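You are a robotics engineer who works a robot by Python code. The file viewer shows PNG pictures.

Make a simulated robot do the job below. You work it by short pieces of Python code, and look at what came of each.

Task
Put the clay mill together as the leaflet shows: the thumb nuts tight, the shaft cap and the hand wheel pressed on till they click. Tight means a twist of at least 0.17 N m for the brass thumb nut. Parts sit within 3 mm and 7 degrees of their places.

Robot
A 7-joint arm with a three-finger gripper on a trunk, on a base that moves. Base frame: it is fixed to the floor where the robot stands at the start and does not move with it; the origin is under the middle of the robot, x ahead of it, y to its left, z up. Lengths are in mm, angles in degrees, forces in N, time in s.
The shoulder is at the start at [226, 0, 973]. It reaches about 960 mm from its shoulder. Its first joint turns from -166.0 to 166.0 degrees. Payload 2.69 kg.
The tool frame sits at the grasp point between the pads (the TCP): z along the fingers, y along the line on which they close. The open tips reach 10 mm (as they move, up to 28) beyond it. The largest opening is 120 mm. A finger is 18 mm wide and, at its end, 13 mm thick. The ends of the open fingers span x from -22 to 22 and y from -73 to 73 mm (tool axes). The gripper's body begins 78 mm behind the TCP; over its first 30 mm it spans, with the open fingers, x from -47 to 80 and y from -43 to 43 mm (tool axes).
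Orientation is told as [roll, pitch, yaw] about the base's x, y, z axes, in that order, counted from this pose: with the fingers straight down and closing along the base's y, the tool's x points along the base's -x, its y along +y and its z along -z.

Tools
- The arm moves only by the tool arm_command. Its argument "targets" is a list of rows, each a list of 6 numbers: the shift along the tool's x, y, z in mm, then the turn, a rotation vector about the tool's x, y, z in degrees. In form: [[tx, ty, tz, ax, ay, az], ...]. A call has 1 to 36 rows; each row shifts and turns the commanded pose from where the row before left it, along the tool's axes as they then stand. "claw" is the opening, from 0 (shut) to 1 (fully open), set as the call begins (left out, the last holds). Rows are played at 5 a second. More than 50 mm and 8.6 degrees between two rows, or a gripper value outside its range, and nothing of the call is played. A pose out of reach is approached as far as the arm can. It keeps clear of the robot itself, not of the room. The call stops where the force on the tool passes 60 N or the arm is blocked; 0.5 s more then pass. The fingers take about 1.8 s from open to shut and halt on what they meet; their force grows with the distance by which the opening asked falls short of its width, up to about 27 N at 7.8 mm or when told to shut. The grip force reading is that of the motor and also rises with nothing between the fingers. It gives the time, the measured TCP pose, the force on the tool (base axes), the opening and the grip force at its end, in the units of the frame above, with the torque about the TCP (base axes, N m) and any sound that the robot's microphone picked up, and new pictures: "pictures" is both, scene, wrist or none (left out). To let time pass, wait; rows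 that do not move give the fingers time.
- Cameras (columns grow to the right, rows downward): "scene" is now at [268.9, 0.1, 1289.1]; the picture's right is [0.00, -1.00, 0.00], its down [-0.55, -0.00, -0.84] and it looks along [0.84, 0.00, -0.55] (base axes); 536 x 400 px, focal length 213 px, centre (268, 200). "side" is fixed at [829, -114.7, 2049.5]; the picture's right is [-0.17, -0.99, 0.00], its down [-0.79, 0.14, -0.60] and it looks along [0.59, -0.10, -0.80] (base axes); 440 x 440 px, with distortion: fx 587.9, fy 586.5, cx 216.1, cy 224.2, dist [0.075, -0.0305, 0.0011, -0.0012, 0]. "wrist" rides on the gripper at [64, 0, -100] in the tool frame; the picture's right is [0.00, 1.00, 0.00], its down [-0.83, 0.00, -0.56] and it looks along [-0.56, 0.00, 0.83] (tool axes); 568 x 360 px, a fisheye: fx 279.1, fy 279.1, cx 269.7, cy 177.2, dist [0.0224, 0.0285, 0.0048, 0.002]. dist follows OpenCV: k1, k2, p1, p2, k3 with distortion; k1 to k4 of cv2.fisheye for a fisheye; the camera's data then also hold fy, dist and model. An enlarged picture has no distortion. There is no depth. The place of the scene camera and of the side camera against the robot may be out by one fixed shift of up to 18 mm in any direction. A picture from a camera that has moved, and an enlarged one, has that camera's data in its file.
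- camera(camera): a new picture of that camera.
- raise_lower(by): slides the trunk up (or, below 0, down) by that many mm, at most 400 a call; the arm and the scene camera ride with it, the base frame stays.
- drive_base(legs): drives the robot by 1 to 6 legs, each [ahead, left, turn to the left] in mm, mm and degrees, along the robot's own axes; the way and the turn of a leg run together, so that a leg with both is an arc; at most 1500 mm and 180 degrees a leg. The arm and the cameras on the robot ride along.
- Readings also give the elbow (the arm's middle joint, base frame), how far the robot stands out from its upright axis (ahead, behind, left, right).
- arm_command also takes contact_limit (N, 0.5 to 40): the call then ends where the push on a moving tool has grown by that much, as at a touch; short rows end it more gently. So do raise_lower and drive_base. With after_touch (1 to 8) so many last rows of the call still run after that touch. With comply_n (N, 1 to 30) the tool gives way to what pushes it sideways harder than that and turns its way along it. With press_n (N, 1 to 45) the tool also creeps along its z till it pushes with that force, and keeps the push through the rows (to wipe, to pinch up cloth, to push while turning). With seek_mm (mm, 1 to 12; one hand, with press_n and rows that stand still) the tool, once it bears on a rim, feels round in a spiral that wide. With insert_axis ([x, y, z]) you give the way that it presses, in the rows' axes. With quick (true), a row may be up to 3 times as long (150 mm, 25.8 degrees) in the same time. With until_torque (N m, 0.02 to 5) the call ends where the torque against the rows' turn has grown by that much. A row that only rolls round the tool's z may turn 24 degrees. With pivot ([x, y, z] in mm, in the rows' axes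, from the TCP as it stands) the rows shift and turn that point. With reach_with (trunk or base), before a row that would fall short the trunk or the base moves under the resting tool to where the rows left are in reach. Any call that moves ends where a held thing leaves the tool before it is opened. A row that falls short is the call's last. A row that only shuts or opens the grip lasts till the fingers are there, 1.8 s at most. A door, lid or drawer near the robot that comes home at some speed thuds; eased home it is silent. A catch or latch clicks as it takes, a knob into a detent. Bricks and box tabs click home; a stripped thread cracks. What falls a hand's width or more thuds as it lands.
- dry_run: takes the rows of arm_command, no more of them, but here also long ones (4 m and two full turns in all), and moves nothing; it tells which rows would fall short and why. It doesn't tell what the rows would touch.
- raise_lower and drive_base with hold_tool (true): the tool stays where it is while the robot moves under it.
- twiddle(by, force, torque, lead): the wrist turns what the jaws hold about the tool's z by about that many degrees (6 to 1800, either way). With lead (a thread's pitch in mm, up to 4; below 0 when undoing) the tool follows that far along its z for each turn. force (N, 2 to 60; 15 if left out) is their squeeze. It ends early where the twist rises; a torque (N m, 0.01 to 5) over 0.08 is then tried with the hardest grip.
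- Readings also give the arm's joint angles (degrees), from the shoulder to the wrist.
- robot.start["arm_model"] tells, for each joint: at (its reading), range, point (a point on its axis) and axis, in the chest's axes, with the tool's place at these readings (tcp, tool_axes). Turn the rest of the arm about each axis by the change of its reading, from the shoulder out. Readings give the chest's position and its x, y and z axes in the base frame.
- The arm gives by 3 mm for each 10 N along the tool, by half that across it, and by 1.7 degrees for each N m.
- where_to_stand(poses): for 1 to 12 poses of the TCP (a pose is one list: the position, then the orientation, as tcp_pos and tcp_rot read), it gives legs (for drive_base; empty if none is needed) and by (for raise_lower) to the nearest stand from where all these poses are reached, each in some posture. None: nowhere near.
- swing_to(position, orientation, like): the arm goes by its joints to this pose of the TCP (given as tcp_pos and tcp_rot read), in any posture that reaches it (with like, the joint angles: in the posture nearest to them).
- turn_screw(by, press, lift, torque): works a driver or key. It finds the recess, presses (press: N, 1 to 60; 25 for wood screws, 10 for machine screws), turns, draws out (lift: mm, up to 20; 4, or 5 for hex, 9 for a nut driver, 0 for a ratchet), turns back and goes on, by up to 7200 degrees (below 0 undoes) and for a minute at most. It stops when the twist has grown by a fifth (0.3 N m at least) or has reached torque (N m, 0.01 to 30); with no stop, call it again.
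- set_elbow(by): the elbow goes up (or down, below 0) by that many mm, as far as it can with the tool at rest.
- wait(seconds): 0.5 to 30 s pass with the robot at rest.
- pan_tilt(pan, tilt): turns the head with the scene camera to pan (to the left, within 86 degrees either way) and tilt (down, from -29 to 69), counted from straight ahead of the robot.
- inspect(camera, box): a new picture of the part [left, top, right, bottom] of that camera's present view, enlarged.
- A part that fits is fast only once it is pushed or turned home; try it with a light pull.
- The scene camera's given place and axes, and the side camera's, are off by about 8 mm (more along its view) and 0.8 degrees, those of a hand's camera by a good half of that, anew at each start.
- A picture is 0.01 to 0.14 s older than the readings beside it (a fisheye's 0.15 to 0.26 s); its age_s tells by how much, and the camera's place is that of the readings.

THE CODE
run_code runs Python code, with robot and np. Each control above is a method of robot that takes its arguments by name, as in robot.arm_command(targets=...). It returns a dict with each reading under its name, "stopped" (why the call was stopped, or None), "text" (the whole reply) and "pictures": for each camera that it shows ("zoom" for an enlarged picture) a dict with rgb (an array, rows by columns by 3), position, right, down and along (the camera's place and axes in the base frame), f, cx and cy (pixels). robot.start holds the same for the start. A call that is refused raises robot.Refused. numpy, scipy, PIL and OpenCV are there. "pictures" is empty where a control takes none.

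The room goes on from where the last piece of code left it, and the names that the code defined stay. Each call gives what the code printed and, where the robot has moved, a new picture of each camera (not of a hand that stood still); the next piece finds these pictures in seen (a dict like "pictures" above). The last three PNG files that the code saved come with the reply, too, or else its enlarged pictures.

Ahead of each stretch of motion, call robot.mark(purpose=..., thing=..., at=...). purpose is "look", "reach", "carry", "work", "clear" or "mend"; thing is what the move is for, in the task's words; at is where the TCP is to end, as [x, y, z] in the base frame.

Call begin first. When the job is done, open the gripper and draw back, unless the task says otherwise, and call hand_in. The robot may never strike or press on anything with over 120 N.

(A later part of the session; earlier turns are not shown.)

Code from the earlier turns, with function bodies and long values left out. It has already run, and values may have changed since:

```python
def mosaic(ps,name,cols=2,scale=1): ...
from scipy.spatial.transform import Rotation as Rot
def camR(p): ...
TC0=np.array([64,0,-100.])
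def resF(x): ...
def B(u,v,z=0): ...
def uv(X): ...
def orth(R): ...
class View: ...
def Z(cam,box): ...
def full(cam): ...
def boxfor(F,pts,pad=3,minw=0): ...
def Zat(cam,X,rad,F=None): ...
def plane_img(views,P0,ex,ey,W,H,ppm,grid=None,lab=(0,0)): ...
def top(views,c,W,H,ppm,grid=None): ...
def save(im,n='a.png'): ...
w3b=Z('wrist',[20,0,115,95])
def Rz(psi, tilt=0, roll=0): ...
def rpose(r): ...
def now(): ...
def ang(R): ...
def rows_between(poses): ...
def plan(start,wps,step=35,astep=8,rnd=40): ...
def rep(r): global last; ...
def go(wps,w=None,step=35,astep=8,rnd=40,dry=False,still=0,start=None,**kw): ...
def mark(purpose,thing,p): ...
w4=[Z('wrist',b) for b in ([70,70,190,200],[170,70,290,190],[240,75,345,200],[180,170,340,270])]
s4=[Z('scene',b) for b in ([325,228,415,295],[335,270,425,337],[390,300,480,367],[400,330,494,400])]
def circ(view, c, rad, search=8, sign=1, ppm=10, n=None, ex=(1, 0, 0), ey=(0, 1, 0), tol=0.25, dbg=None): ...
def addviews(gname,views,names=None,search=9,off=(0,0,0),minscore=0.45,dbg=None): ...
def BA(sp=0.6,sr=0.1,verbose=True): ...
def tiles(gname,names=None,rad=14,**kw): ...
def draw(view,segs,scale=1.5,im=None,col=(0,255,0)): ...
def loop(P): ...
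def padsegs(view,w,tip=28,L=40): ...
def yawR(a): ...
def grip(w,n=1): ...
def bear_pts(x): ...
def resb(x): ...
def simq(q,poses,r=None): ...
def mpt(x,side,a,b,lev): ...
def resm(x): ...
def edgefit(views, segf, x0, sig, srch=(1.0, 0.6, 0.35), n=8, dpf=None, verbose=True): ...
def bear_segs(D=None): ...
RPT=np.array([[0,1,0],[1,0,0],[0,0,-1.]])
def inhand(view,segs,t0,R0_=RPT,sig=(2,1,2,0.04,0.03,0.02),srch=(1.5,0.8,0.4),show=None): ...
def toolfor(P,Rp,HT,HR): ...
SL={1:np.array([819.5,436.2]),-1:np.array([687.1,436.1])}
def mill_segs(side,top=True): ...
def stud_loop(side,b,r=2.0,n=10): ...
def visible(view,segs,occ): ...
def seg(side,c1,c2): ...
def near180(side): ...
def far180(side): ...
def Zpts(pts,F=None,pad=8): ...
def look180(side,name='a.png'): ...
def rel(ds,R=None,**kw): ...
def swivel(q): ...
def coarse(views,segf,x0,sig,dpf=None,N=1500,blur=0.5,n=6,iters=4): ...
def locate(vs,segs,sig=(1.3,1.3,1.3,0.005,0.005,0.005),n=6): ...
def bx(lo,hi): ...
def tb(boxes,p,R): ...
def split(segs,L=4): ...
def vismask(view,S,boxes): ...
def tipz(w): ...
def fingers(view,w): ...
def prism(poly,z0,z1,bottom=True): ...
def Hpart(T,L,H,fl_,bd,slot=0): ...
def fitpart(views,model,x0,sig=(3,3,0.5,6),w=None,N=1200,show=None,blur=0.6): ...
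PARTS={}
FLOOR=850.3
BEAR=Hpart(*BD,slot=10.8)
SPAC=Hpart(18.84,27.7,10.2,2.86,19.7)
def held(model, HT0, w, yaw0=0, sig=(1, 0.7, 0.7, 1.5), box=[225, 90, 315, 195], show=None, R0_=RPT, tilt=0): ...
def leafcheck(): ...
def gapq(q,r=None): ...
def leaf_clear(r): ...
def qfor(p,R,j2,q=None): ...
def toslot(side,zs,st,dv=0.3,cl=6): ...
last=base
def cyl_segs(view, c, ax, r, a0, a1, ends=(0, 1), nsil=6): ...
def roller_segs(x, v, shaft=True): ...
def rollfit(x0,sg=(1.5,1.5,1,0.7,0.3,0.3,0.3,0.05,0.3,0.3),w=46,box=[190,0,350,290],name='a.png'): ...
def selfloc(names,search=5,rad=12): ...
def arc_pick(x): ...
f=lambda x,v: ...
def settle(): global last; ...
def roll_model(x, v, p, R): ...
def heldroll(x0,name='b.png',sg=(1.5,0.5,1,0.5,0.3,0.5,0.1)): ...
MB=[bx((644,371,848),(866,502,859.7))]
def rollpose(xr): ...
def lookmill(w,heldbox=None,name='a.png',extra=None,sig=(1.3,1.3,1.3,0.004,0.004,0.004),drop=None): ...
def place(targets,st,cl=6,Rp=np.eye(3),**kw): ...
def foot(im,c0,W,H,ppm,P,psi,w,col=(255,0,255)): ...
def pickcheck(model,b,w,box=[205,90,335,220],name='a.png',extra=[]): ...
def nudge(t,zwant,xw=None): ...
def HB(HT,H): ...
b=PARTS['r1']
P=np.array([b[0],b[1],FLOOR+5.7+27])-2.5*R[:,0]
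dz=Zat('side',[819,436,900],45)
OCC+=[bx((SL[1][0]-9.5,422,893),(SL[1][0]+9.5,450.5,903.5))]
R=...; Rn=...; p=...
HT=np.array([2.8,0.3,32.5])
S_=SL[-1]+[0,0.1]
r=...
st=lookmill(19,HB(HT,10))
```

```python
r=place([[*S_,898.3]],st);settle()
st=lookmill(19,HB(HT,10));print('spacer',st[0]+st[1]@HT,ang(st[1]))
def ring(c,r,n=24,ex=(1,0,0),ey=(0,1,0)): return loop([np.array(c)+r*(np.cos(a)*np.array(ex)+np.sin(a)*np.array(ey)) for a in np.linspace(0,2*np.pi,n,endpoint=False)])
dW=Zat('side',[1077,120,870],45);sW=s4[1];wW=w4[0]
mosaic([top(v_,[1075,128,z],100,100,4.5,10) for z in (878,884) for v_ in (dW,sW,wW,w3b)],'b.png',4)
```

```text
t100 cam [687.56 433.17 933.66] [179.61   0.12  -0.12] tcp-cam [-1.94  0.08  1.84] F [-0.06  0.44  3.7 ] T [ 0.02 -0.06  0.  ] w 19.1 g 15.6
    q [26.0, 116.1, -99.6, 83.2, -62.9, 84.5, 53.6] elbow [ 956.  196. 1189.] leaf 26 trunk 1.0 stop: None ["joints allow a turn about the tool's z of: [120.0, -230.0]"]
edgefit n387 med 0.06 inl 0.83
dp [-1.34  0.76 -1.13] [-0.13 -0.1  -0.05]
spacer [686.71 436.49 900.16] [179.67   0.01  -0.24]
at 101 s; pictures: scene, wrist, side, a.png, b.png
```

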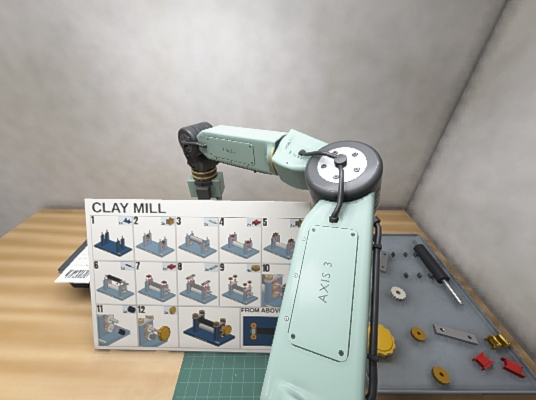

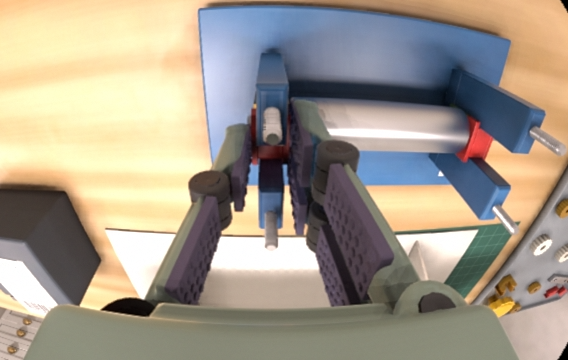

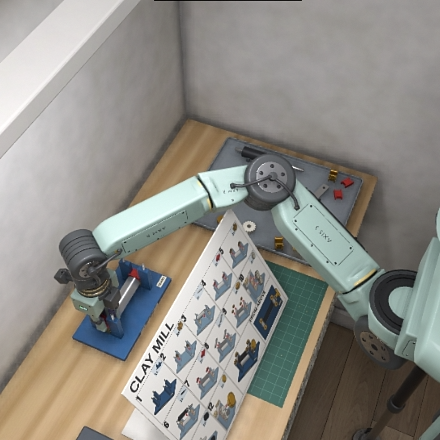

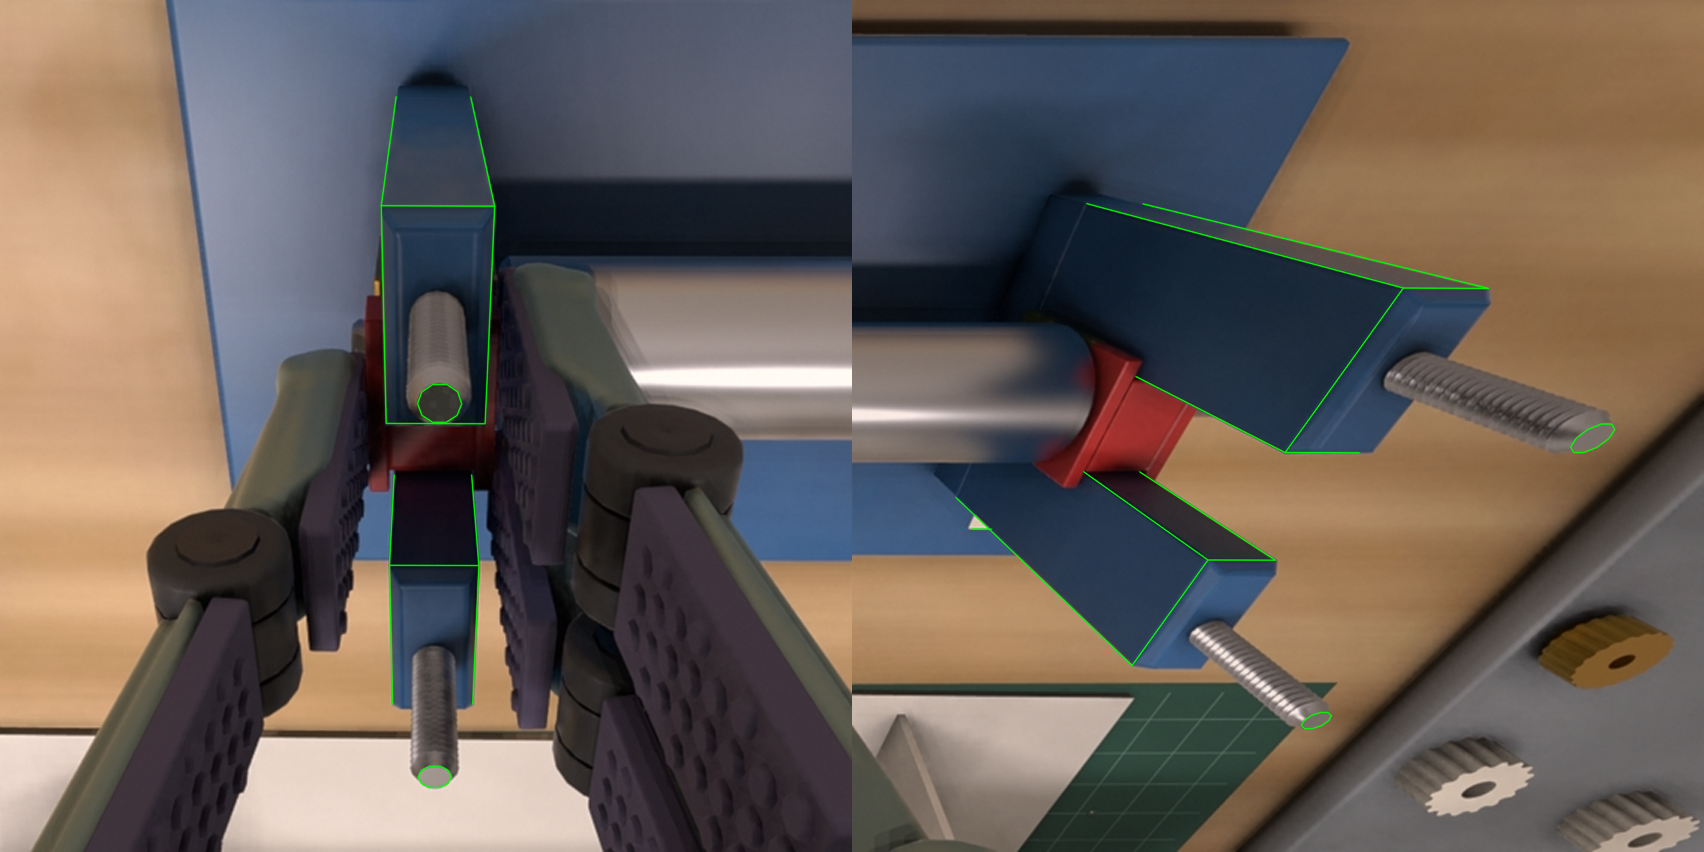

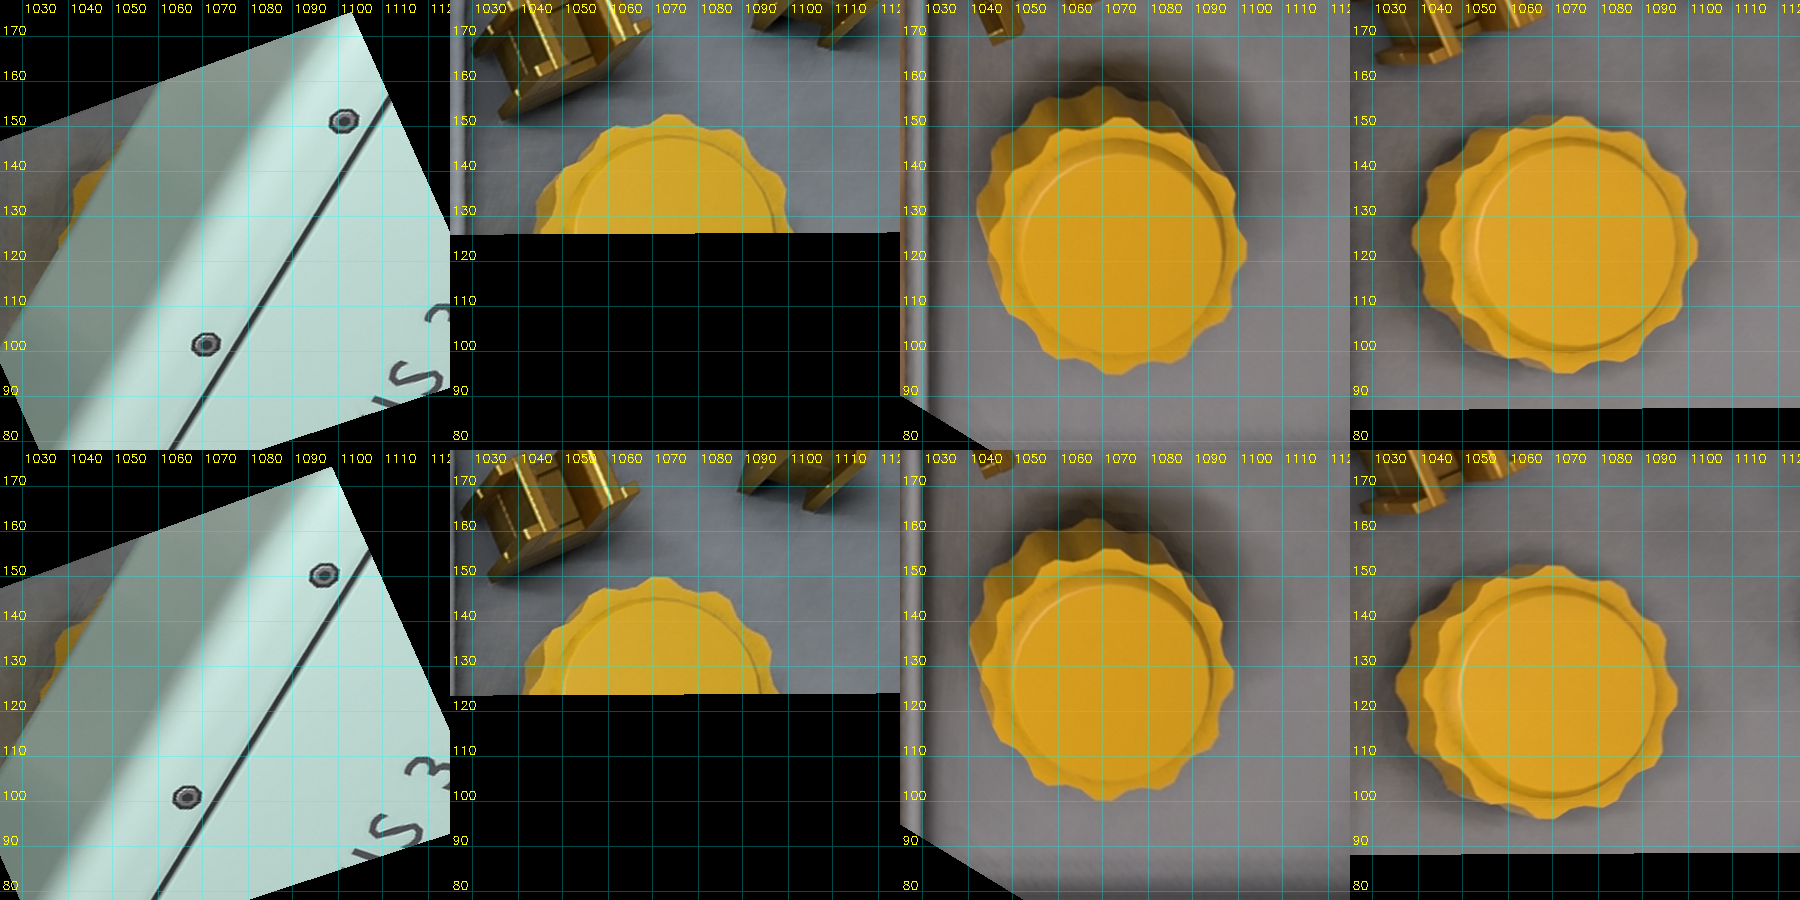

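```python
F=full('wrist');sh=[]
def dpof(st,F):
    p,R=F.tool();dR=st[1]@R.T;return np.r_[(st[0]+st[1]@TC0)-F.t0,Rot.from_matrix(dR).as_rotvec()]
dp=dpof(st,F)
def fitin(model,x0,dp,w,sig=(0.5,0.5,2,0.5),cam='wrist',rad=22):
    v=Zat(cam,np.array(x0[:3])+[0,0,8],rad)
    if cam=='wrist': v.dp=dp
    S,Bx=model;x0=np.array(x0,float);world=lambda x:x[:3]+S@yawR(x[3]).T
    m=vismask(v,world(x0),tb(Bx,x0[:3],yawR(x0[3]))+MB+ROLL+(fingers(v,w) if cam=='wrist' else []));f=lambda x,v:world(x)[m]
    x=coarse([v],f,x0,sig,N=600,n=2,blur=0.4);x=edgefit([v],f,x,sig,(0.7,0.4,0.3),n=3);print(x);sh.append(draw(v,f(x,v),1.4));return x
ROLL=[bx((698,436.4-13,876),(808.5,436.4+13,900)),bx((698,436.4-8,876),(808.5,436.4+8,903))]
x=fitin(SPAC,[819.5,436.3,894,0],dp,19)
v=Zat('wrist',[780,436,890],35);v.dp=dp
f=lambda x,v:np.array(cyl_segs(v,np.array([x[0],x[1],x[2]]),[1,0,0],15,10,54,ends=(1,),nsil=8))
x=coarse([v],f,[753.3,436.4,888],[1,0.5,2],N=500,n=2);x=edgefit([v],f,x,[1,0.5,2],(0.7,0.4),n=3);print('roller',x);sh.append(draw(v,f(x,v),1.4))
mosaic(sh,'a.png')
```

```text
edgefit n75 med 0.05 inl 0.99
[818.65 436.75 893.56   0.8 ]
edgefit n78 med 0.04 inl 0.97
roller [754.66 436.48 886.98]
at 101 s; pictures: a.png
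```

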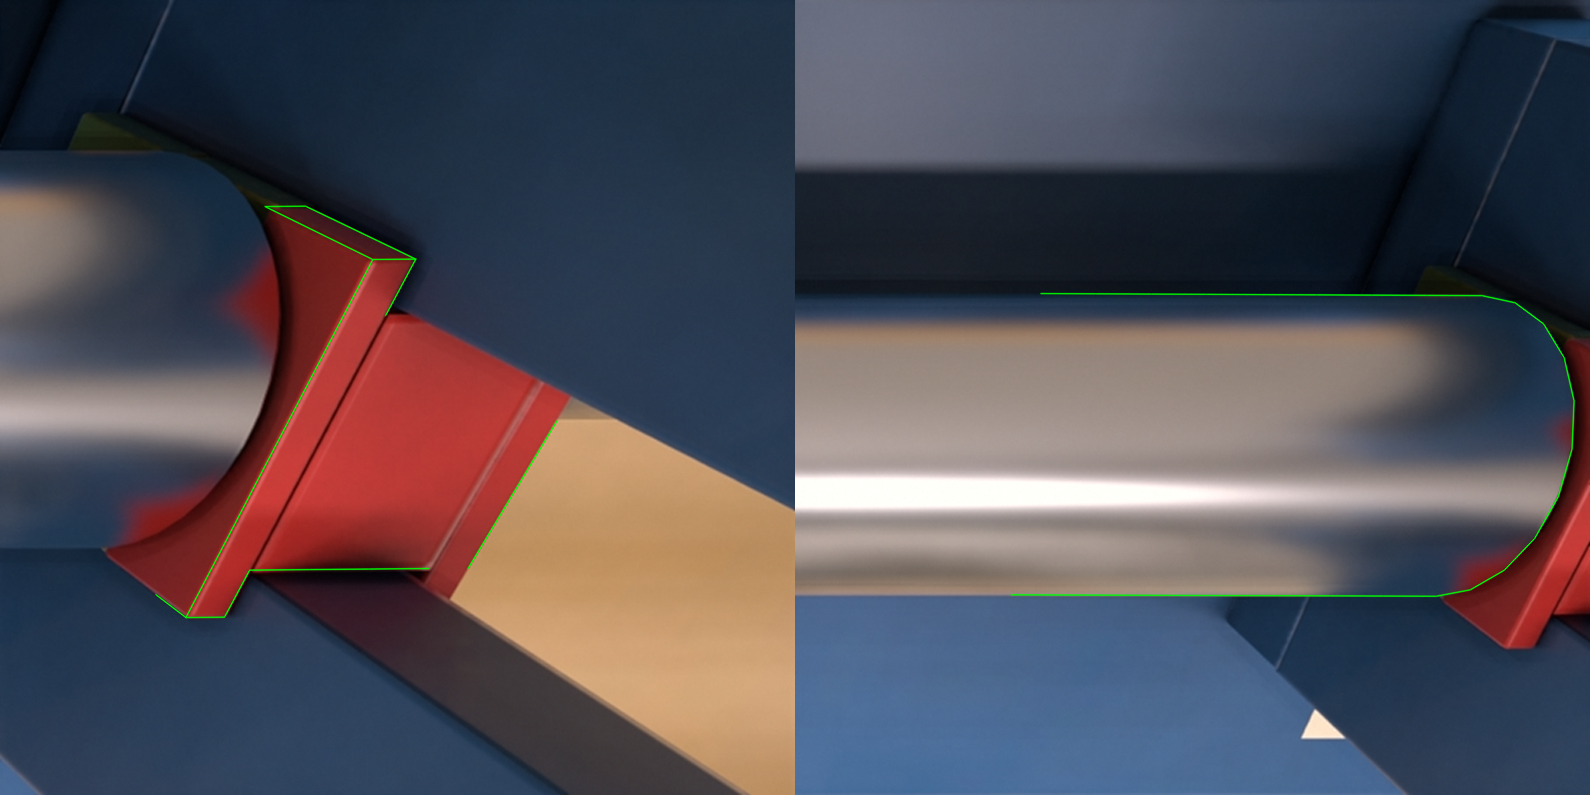

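```python
OCC+=[bx((SL[-1][0]-9.5,422,893),(SL[-1][0]+9.5,450.5,903.5))]
mark('clear','red spacer',[687,433,1003])
r=robot.arm_command(targets=[[0,0,-1.5,0,0,0],[0]*6],claw=27.5/120);rep(r)
b=PARTS['b1'];R=Rz(180-b[3]);P=np.array([b[0],b[1],FLOOR+39])-2.3*R[:,1]
p,Rn=now()
wp=[(p+[0,0,75],Rn),([900,430,1008],Rz(195)),([1050,330,985],Rz(225)),(P+[0,0,55],R),(P+[0,0,24],R)]
t_=robot.dry_run(targets=rows_between(plan(now(),wp+[(P,R)],38,8,16)))['text'];print(t_)
if 'every row' in t_:
    mark('reach','brass bearing',P)
    go(wp,step=38,rnd=16);settle()
    dz=Zat('side',[687,436,900],45)
    t=pickcheck(BEAR,b,27.5,extra=[dz.rgb],box=[205,50,335,180]);leafcheck()
```

```text
t102 cam [687.52 432.44 933.49] [179.58   0.28   0.1 ] tcp-cam [-1.27  0.39  2.11] F [-0.8   0.67  2.8 ] T [ 0.01 -0.05 -0.01] w 27.5 g 0.1
    q [26.6, 114.9, -97.9, 83.7, -64.5, 85.4, 54.4] elbow [ 961.  198. 1184.] leaf 22 trunk 1.0 stop: None ["joints allow a turn about the tool's z of: [120.0, -230.0]"]
every row is in reach
t106 cam [1053.22  177.1   913.41] [246.7    0.02   0.11] tcp-cam [-0.58  0.16  2.59] F [-0.25  0.92 -0.2 ] T [-0.02 -0.    0.  ] w 27.5 g 0.0
    q [103.8, 108.4, -78.6, 128.9, -68.6, 86.9, 93.5] elbow [1183. -157. 1154.] leaf 108 trunk 1.0 stop: None ["joints allow a turn about the tool's z of: [20.0, -270.0]"]
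edgefit n142 med 0.08 inl 0.82
[1056.89  178.21  849.1   -66.15]
part in tool [ 2.92 -0.04 65.08] yaw err -0.4098597877557495
leaflet shift px [-0.  0.]
at 106 s; pictures: scene, wrist, side, a.png
```

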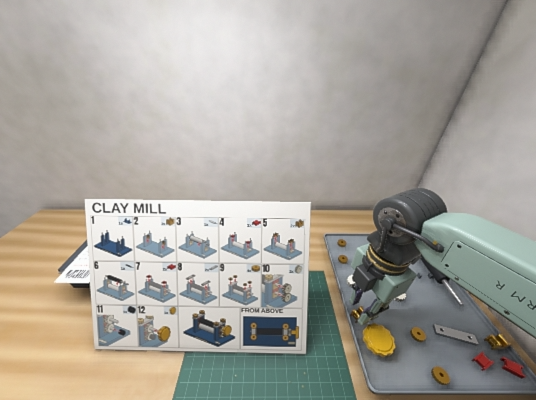

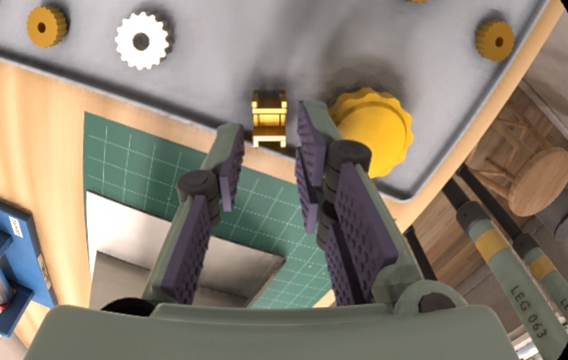

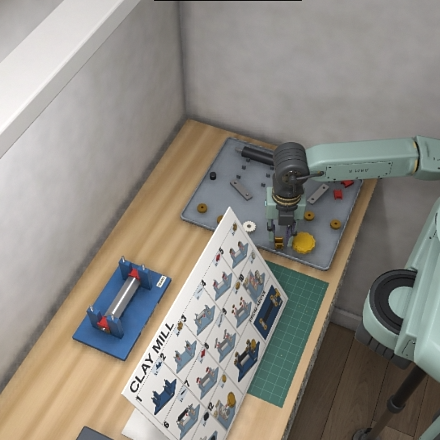

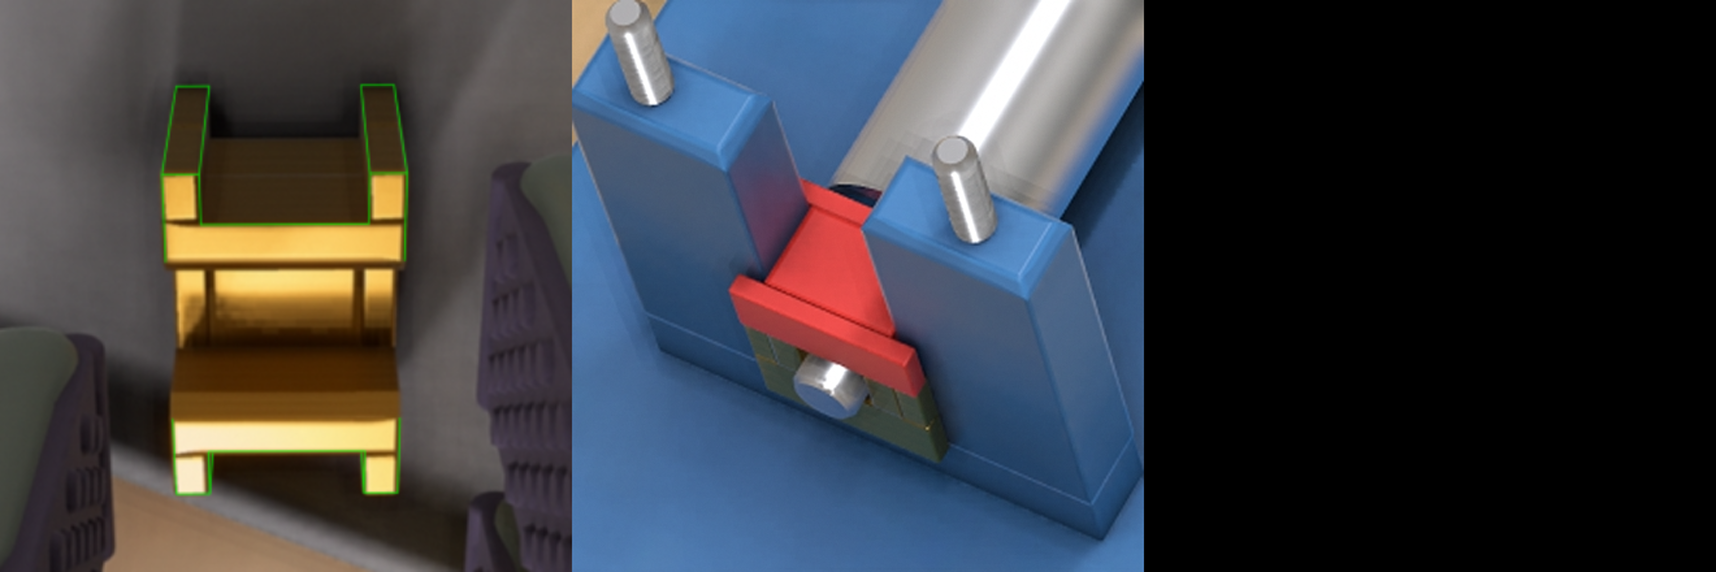

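```python
r=robot.arm_command(targets=[[2.4,-2.2,5,0,0,0],[0,0,20,0,0,0]],contact_limit=4);rep(r)
if not r['stopped']:
    grip(13);settle();sh=[]
    HT,HR=held(BEAR,[0.5,0.3,40],19,show=sh)
    p,Rn=now();pt,R=toolfor([*(SL[1]+[0,0.0]),943],np.eye(3),HT,HR)
    mark('carry','brass bearing',pt)
    go([(p+[0,0,65],Rn),([1040,340,1000],Rz(215)),([930,432,1012],Rz(188)),(pt+[0,0,30],R),(pt,R)],step=38,rnd=16);settle()
    HT,HR=held(BEAR,HT,19,show=sh);st=lookmill(19,HB(HT,22));print('bearing',st[0]+st[1]@HT,ang(st[1]))
    mosaic(sh,'b.png')
```

```text
t108 cam [1054.41  180.29  890.46] [246.63  -0.02   0.25] tcp-cam [0.09 0.13 0.04] F [-0.75 -0.5  -0.1 ] T [ 0.03 -0.01  0.02] w 27.5 g 0.1
    q [103.0, 107.2, -82.3, 129.5, -71.8, 84.9, 94.0] elbow [1190. -154. 1146.] leaf 101 trunk 1.0 stop: None ["joints allow a turn about the tool's z of: [30.0, -270.0]"]
t109 cam [1054.42  180.88  890.64] [246.64  -0.02   0.22] tcp-cam [-1.    0.62  0.26] F [-0.55  0.47 -0.1 ] T [ 0.02 -0.03  0.03] w 19.3 g 18.4
    q [102.9, 107.2, -82.3, 129.4, -71.8, 84.9, 94.0] elbow [1189. -157. 1145.] leaf 101 trunk 1.0 stop: None ['mean force: [-0.05, -0.14, 0.44]', "joints allow a turn about the tool's z of: [30.0, -270.0]"]
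edgefit n114 med 0.08 inl 0.92
held [-0.87  0.24 40.56] [-0.09 -0.    0.  ]
t113 cam [821.47 437.03 980.38] [179.98  -0.25  -0.32] tcp-cam [-1.48  0.28  0.52] F [-0.55 -0.25 -0.1 ] T [-0.02  0.02  0.01] w 19.3 g 18.9
    q [42.0, 109.6, -84.2, 84.2, -71.0, 97.7, 45.0] elbow [1045.  162. 1160.] leaf 45 trunk 1.0 stop: None ["joints allow a turn about the tool's z of: [130.0, -220.0]"]
edgefit n115 med 0.07 inl 0.91
held [-0.06  0.23 39.09] [ 0.54 -0.   -0.01]
edgefit n348 med 0.08 inl 0.86
dp [ 0.02  0.4  -0.89] [ 0.11  0.01 -0.18]
bearing [821.97 437.58 940.39] [180.16  -0.15  -0.26]
at 113 s; pictures: scene, wrist, side, a.png, b.png
```

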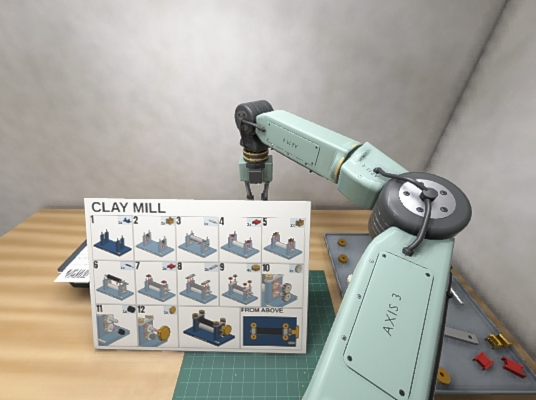

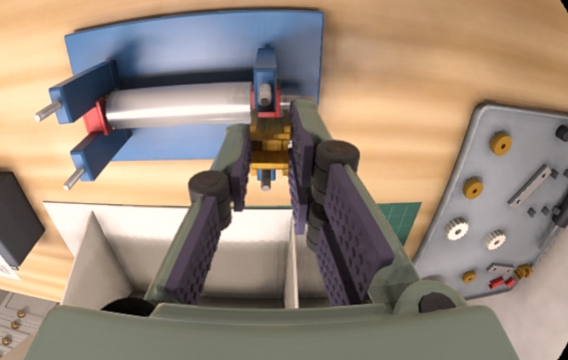

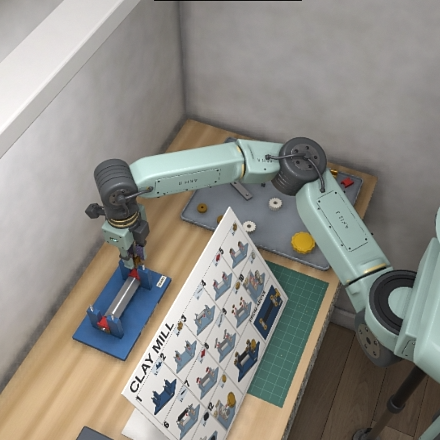

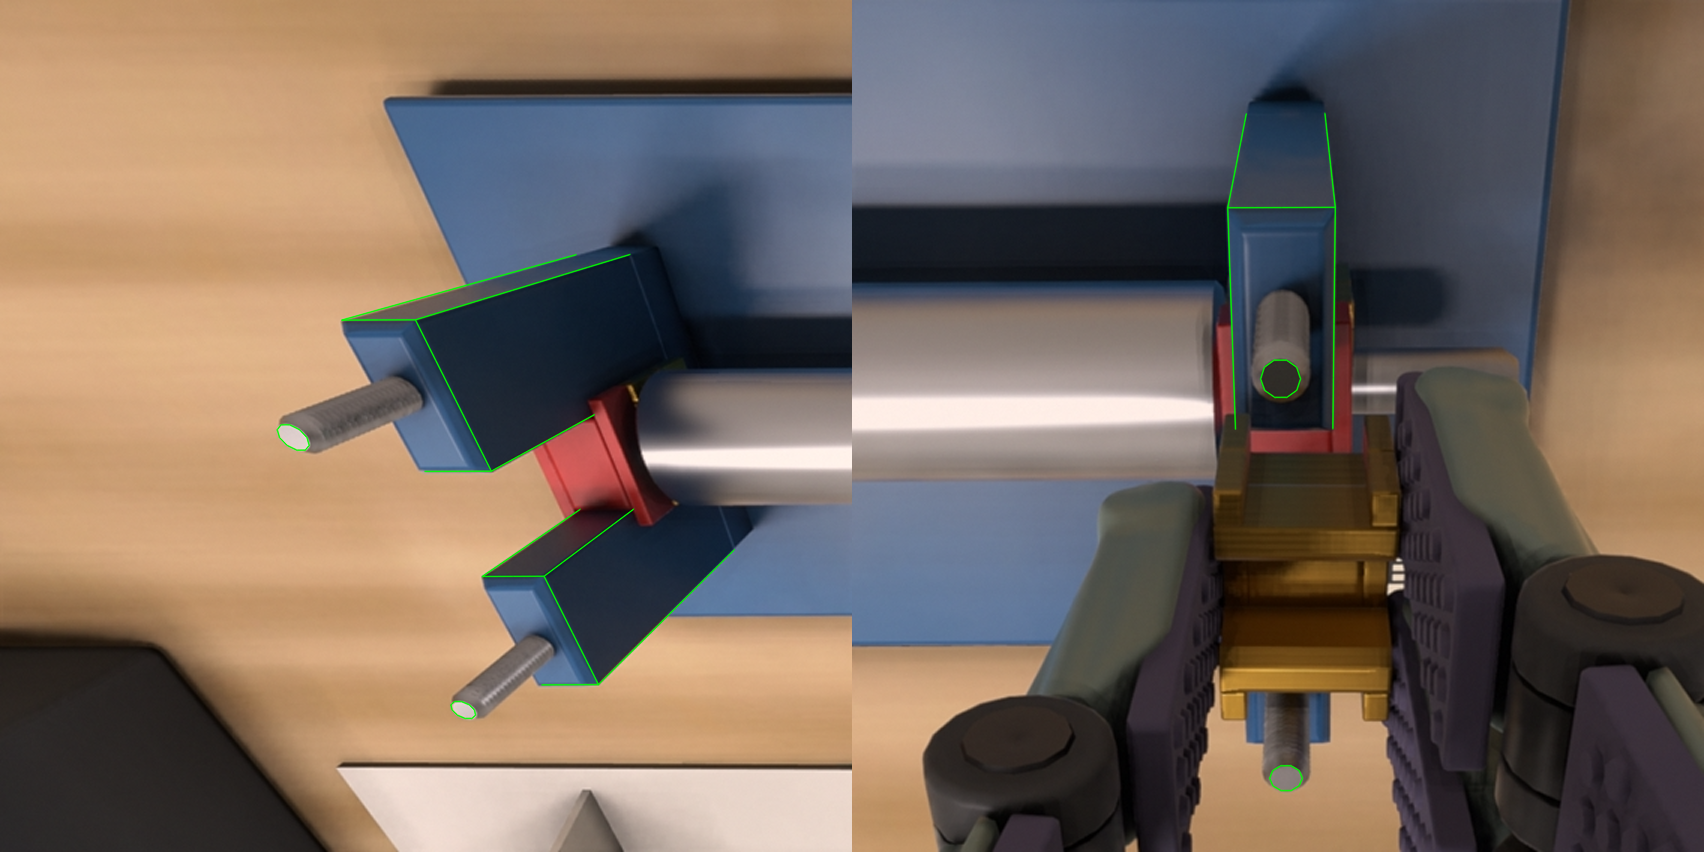

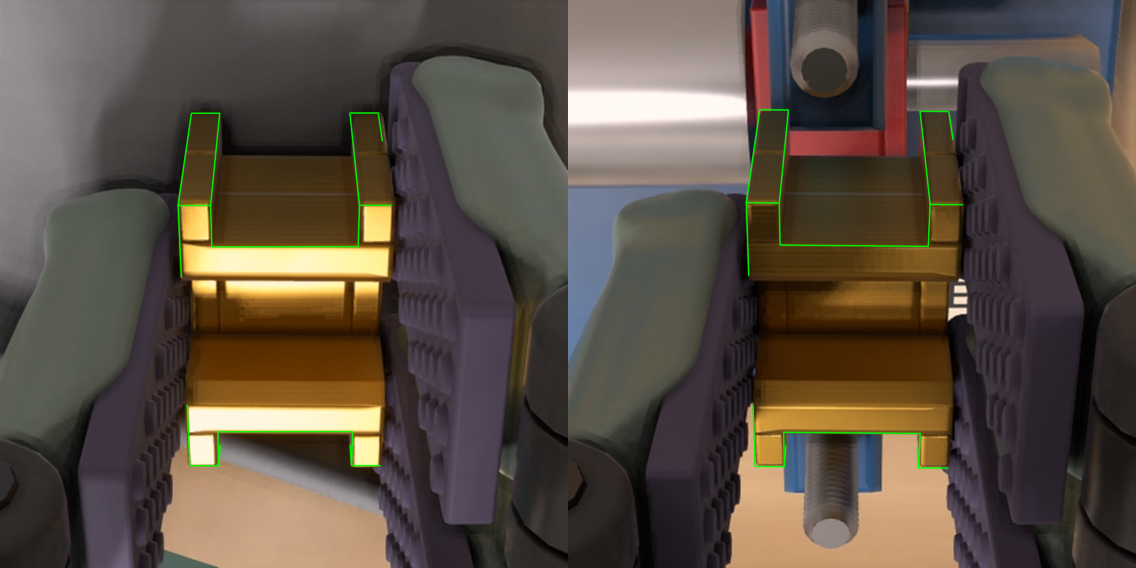

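```python
HT=np.array([-0.45,0.24,39.8]);HR=yawR(0.2)@RPT;S_=SL[1]+[0,0.0]
r=place([[*S_,939],[*S_,901]],st);settle()
st=lookmill(19,HB(HT,22));pb=st[0]+st[1]@HT;print('bearing',pb,ang(st[1]))
```

```text
t115 cam [819.02 435.96 942.98] [179.51   0.28   0.08] tcp-cam [-0.17 -0.73  1.82] F [1.72 1.75 0.5 ] T [-0.04 -0.04  0.02] w 19.3 g 18.5
    q [43.0, 107.0, -86.1, 88.0, -73.4, 94.0, 46.2] elbow [1054.  163. 1143.] leaf 29 trunk 1.0 stop: None ["joints allow a turn about the tool's z of: [130.0, -220.0]"]
edgefit n364 med 0.07 inl 0.88
dp [-0.09 -0.26 -0.97] [ 0.09  0.03 -0.15]
bearing [818.91 435.68 902.14] [179.66   0.35   0.13]
at 116 s; pictures: scene, wrist, side, a.png
```

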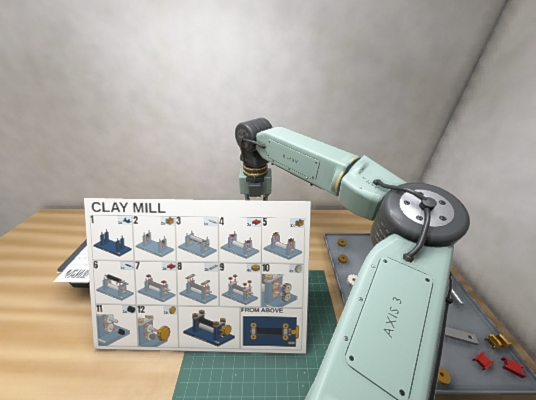

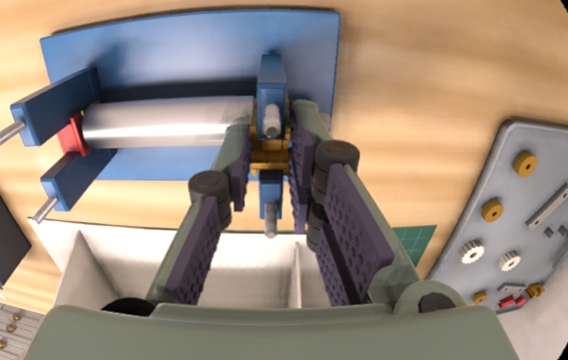

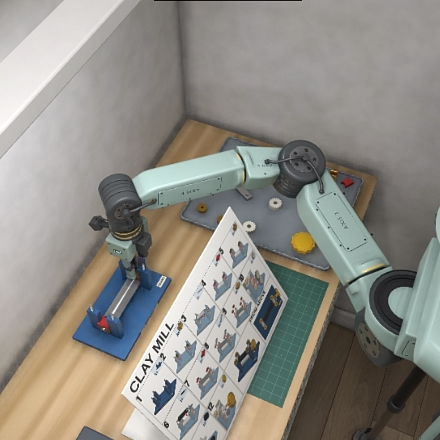

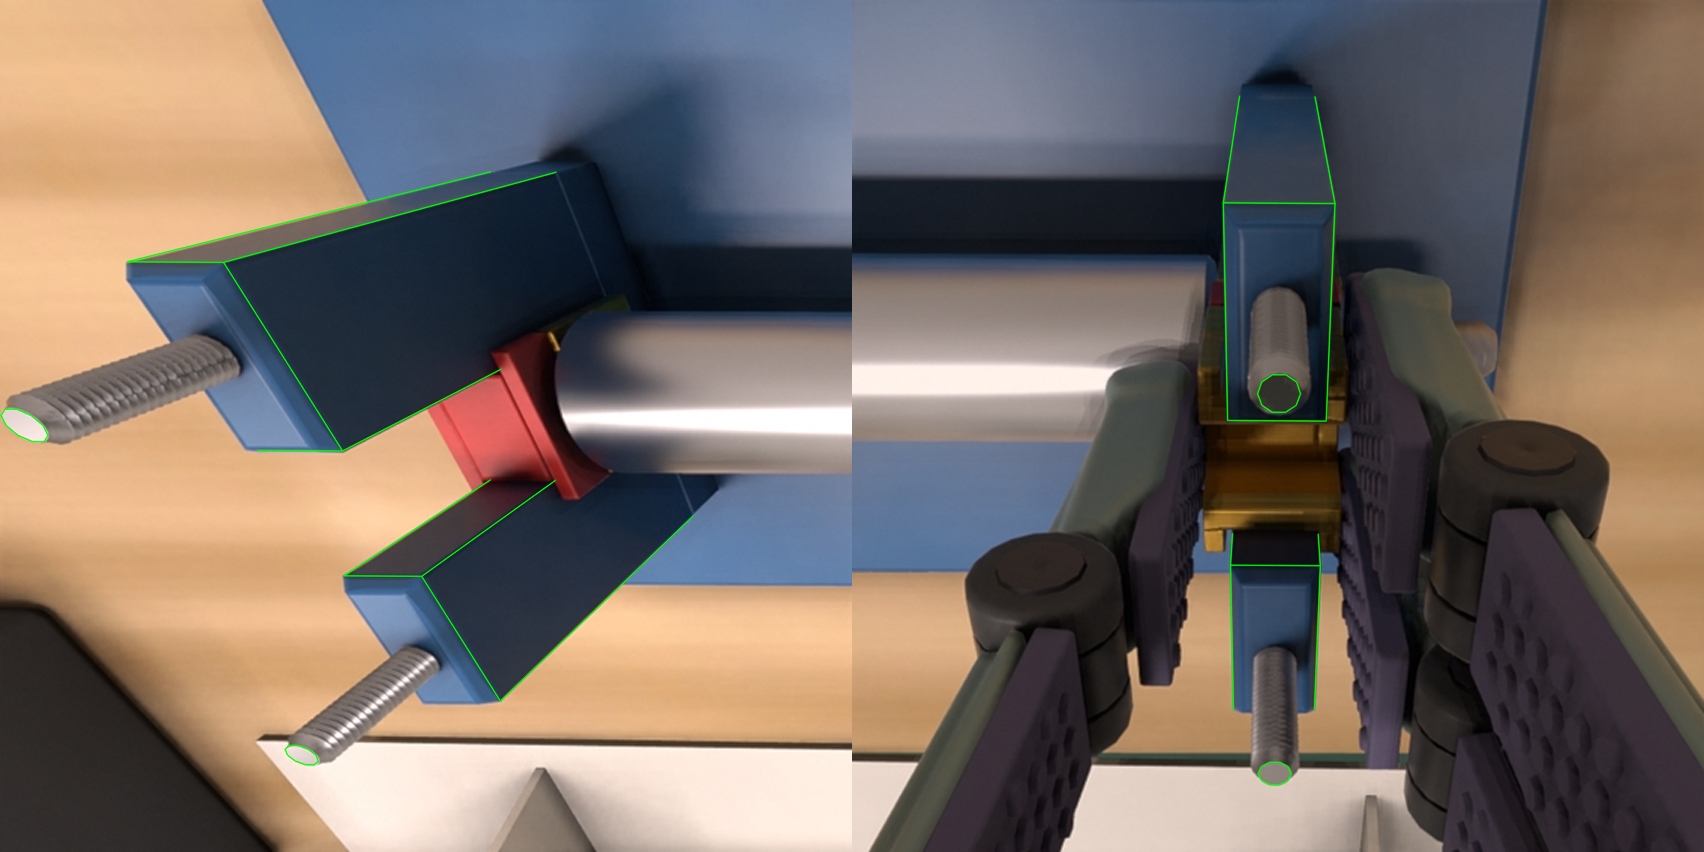

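```python
OCC+=[bx((SL[1][0]-9.5,422,903),(SL[1][0]+9.5,450.5,925.5))]
mark('clear','brass bearing',[819,436,1003])
grip(28)
b=PARTS['b4'];R=Rz(180-b[3]-180);P=np.array([b[0],b[1],FLOOR+42])
p,Rn=now()
wp=[(p+[0,0,62],Rn),([960,415,1005],Rz(165)),(P+[-20,20,75],Rz(92)),(P+[0,0,45],R),(P+[0,0,20],R)]
t_=robot.dry_run(targets=rows_between(plan(now(),wp+[(P,R)],38,8,16)))['text'];print(t_)
if 'every row' in t_:
    mark('reach','brass bearing',P)
    go(wp,step=38,rnd=16);settle()
    dz=Zat('side',[819,436,910],45)
    t=pickcheck(BEAR,b,28,extra=[dz.rgb],box=[205,50,335,180])
```

```text
t116 cam [818.79 435.48 943.55] [179.58  -0.31   0.02] tcp-cam [-0.29  0.47  0.25] F [-1.   -0.67  0.7 ] T [ 0.01 -0.01  0.01] w 27.8 g 0.1
    q [42.7, 106.9, -86.2, 87.5, -73.0, 94.4, 46.0] elbow [1052.  164. 1145.] leaf 29 trunk 1.0 stop: None ['mean force: [0.68, -0.02, 0.25]', "joints allow a turn about the tool's z of: [130.0, -220.0]"]
every row is in reach
t121 cam [1316.29  123.38  906.07] [84.58  0.45  0.16] tcp-cam [-1.14  1.38  1.23] F [-0.67 -0.44 -0.6 ] T [-0.01  0.    0.  ] w 27.8 g 0.1
    q [111.9, 98.3, -81.8, 95.3, -80.6, 97.0, -110.3] elbow [1192. -212. 1093.] leaf 242 trunk 1.0 stop: None ["joints allow a turn about the tool's z of: [190.0, -60.0]"]
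edgefit n153 med 0.06 inl 0.84
[1316.62  126.27  850.93  -85.12]
part in tool [-0.82  2.14 55.63] yaw err 0.4832801967932028
at 121 s; pictures: scene, wrist, side, a.png
```

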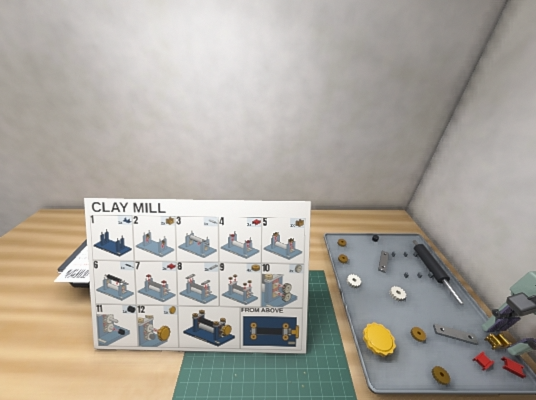

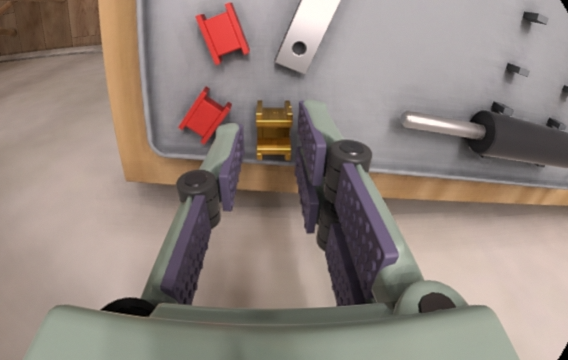

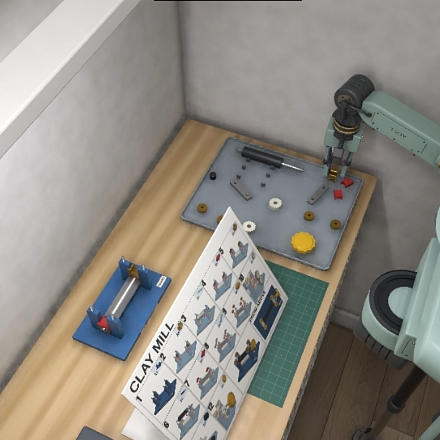

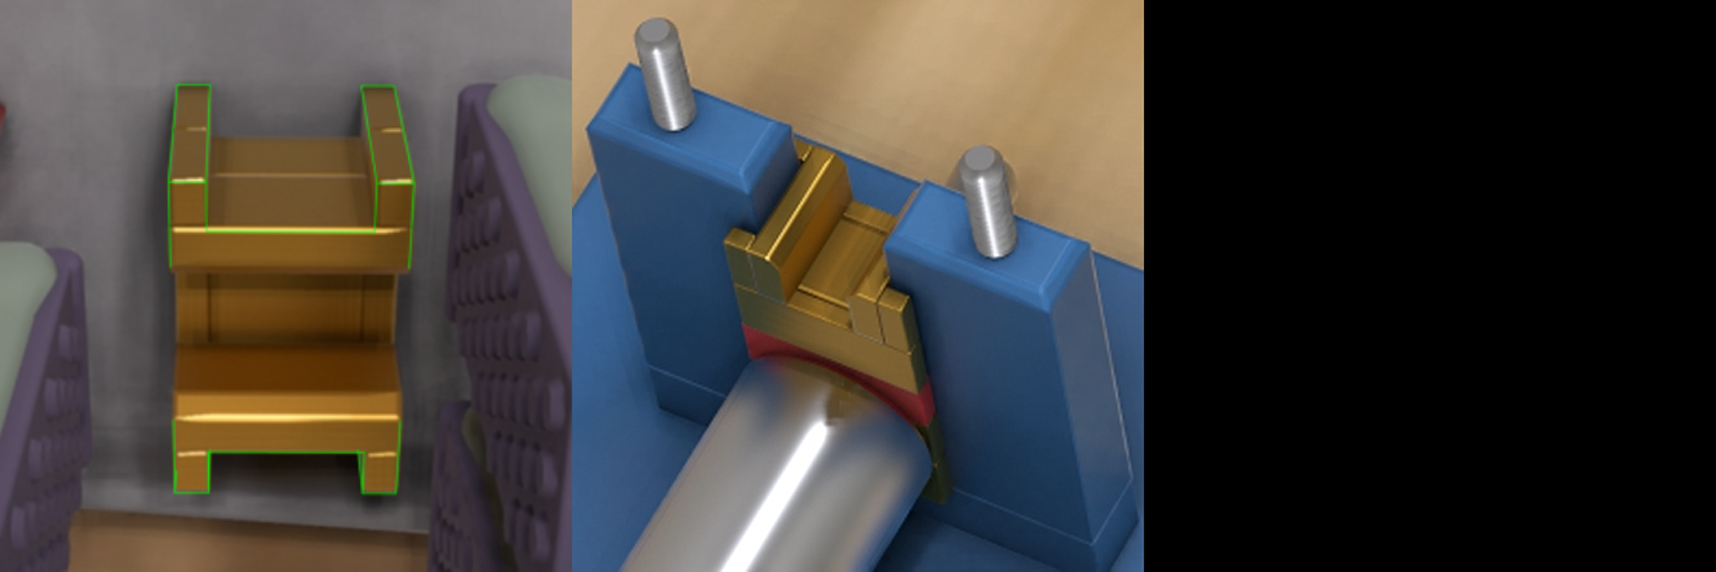

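```python
RC=None
def rotm(v): return Rot.from_rotvec(np.radians(v)).as_matrix()
def cmd(rows,**kw):
    global RC
    rows=[[float(x) for x in r_] for r_ in rows];r=robot.arm_command(targets=rows,**kw);n=len(rows)
    if r['stopped']:
        import re;m=re.search(r'row (\d+)',r['stopped']);n=int(m.group(1))-1 if m else 0
        if any(np.abs(r_[3:]).max()>1e-6 for r_ in rows[n:]) and np.abs(np.array(rows[n][3:])).max()>0.5: RC=None;return r
    if RC is not None:
        for r_ in rows[:n]: RC=RC@rotm(r_[3:])
    return r
def blend(r,g=0.25):
    global RC
    Rm=orth(now()[1]+rpose(r)[1])
    RC=Rm if RC is None else RC@rotm(g*np.degrees(Rot.from_matrix(RC.T@Rm).as_rotvec()))
def here():
    c,Rc=now();p,_=rpose(last);return (c+p-np.array([-0.9,0.4,1.1]))/2,(RC if RC is not None else Rc)
def go(wps,w=None,step=35,astep=8,rnd=16,still=0,start=None,free=True,**kw):
    ps=plan(start or here(),wps,step,astep,rnd);rows=rows_between(ps)+[[0.]*6]*still
    if w is not None: kw['claw']=float(w/120)
    while rows:
        n=len(rows) if len(rows)<=36 else min(36,len(rows)//2+1)
        r=cmd(rows[:n],**kw);rows=rows[n:]
        if r['stopped']: break
    rep(r)
    if free: blend(r)
    print('    aim error',here()[0]-np.array(wps[-1][0]),'cmd',ang(RC) if RC is not None else None);return r
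def dry(wps,step=38):
    rows=rows_between(plan(here(),wps,step,8,16))
    if len(rows)>36: rows=rows_between(plan(here(),wps,step*2,16,16))
    t=robot.dry_run(targets=rows)['text'];print(t);return 'every row' in t
def place(targets,st,cl=6,Rp=np.eye(3),**kw):
    ps=[st]+[toolfor(t,Rp,HT,HR) for t in targets]
    if cl: kw['contact_limit']=cl
    r=cmd(rows_between(ps),**kw);rep(r);return r
blend(last)
# take the chance to measure the two remaining spacers from close by
dp=selfloc(['s2a','s2b'],search=6);sh=[]
for k in ('r3','r4'):
    v=Zat('wrist',PARTS[k][:3],22);v.dp=dp;PARTS[k]=fitpart([v],SPAC,np.r_[PARTS[k][:2],FLOOR,PARTS[k][3]],sig=(2,2,1,2),w=28,show=sh,blur=0.4)
r=cmd([[-0.8,2.6,3,0,0,0],[0,0,11,0,0,0]],contact_limit=4);rep(r)
if not r['stopped']:
    grip(13);settle()
    HT,HR=held(BEAR,[0,0.3,41.6],19,show=sh)
    p,Rn=here();pt,R=toolfor([*(SL[-1]+[0,0.1]),966],np.eye(3),HT,HR)
    mark('carry','brass bearing',pt)
    go([(p+[0,0,55],Rn),([1150,290,1000],Rz(115)),([960,425,1012],Rz(160)),([810,436,1012],Rz(180))],step=38)
    mosaic(sh,'b.png',3)
```

```text
['s2b'] dp [ 0.58 -1.13 -0.04] [-0.07 -0.04 -0.01] res 0.1
edgefit n141 med 0.05 inl 1.00
[1266.01   93.91  851.44  -65.96]
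edgefit n150 med 0.05 inl 1.00
[1313.74   84.41  851.95   56.78]
t122 cam [1316.91  127.77  893.75] [84.63  0.34  0.17] tcp-cam [-1.32 -0.79  1.25] F [0.44 0.06 0.  ] T [0.02 0.01 0.  ] w 27.8 g 0.1
    q [111.6, 97.4, -82.8, 95.7, -81.5, 96.0, -109.9] elbow [1191. -209. 1081.] leaf 242 trunk 1.0 stop: None ["joints allow a turn about the tool's z of: [220.0, -60.0]"]
t123 cam [1317.03  127.64  893.86] [84.64  0.37  0.17] tcp-cam [-1.38 -0.75  1.24] F [-0.14 -0.33 -0.4 ] T [ 0.01 -0.02 -0.02] w 19.3 g 18.5
    q [111.6, 97.4, -82.8, 95.7, -81.5, 96.0, -109.9] elbow [1191. -209. 1081.] leaf 242 trunk 1.0 stop: None ['mean force: [0.13, -0.11, -0.27]', "joints allow a turn about the tool's z of: [220.0, -60.0]"]
edgefit n123 med 0.06 inl 0.92
held [-0.47  0.26 43.23] [ 0.    0.01 -0.01]
t128 cam [ 810.14  437.28 1009.82] [179.82   0.26  -0.37] tcp-cam [-2.32  1.54  1.48] F [ 0.89 -0.25 -0.2 ] T [ 0.04  0.01 -0.02] w 19.3 g 16.3
    q [40.4, 115.3, -86.5, 81.7, -65.9, 96.8, 43.8] elbow [1031.  157. 1192.] leaf 65 trunk 1.0 stop: None ["joints allow a turn about the tool's z of: [130.0, -220.0]"]
    aim error [-0.57  1.85 -1.99] cmd [180.     0.07  -0.11]
at 128 s; pictures: scene, wrist, side, b.png
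```

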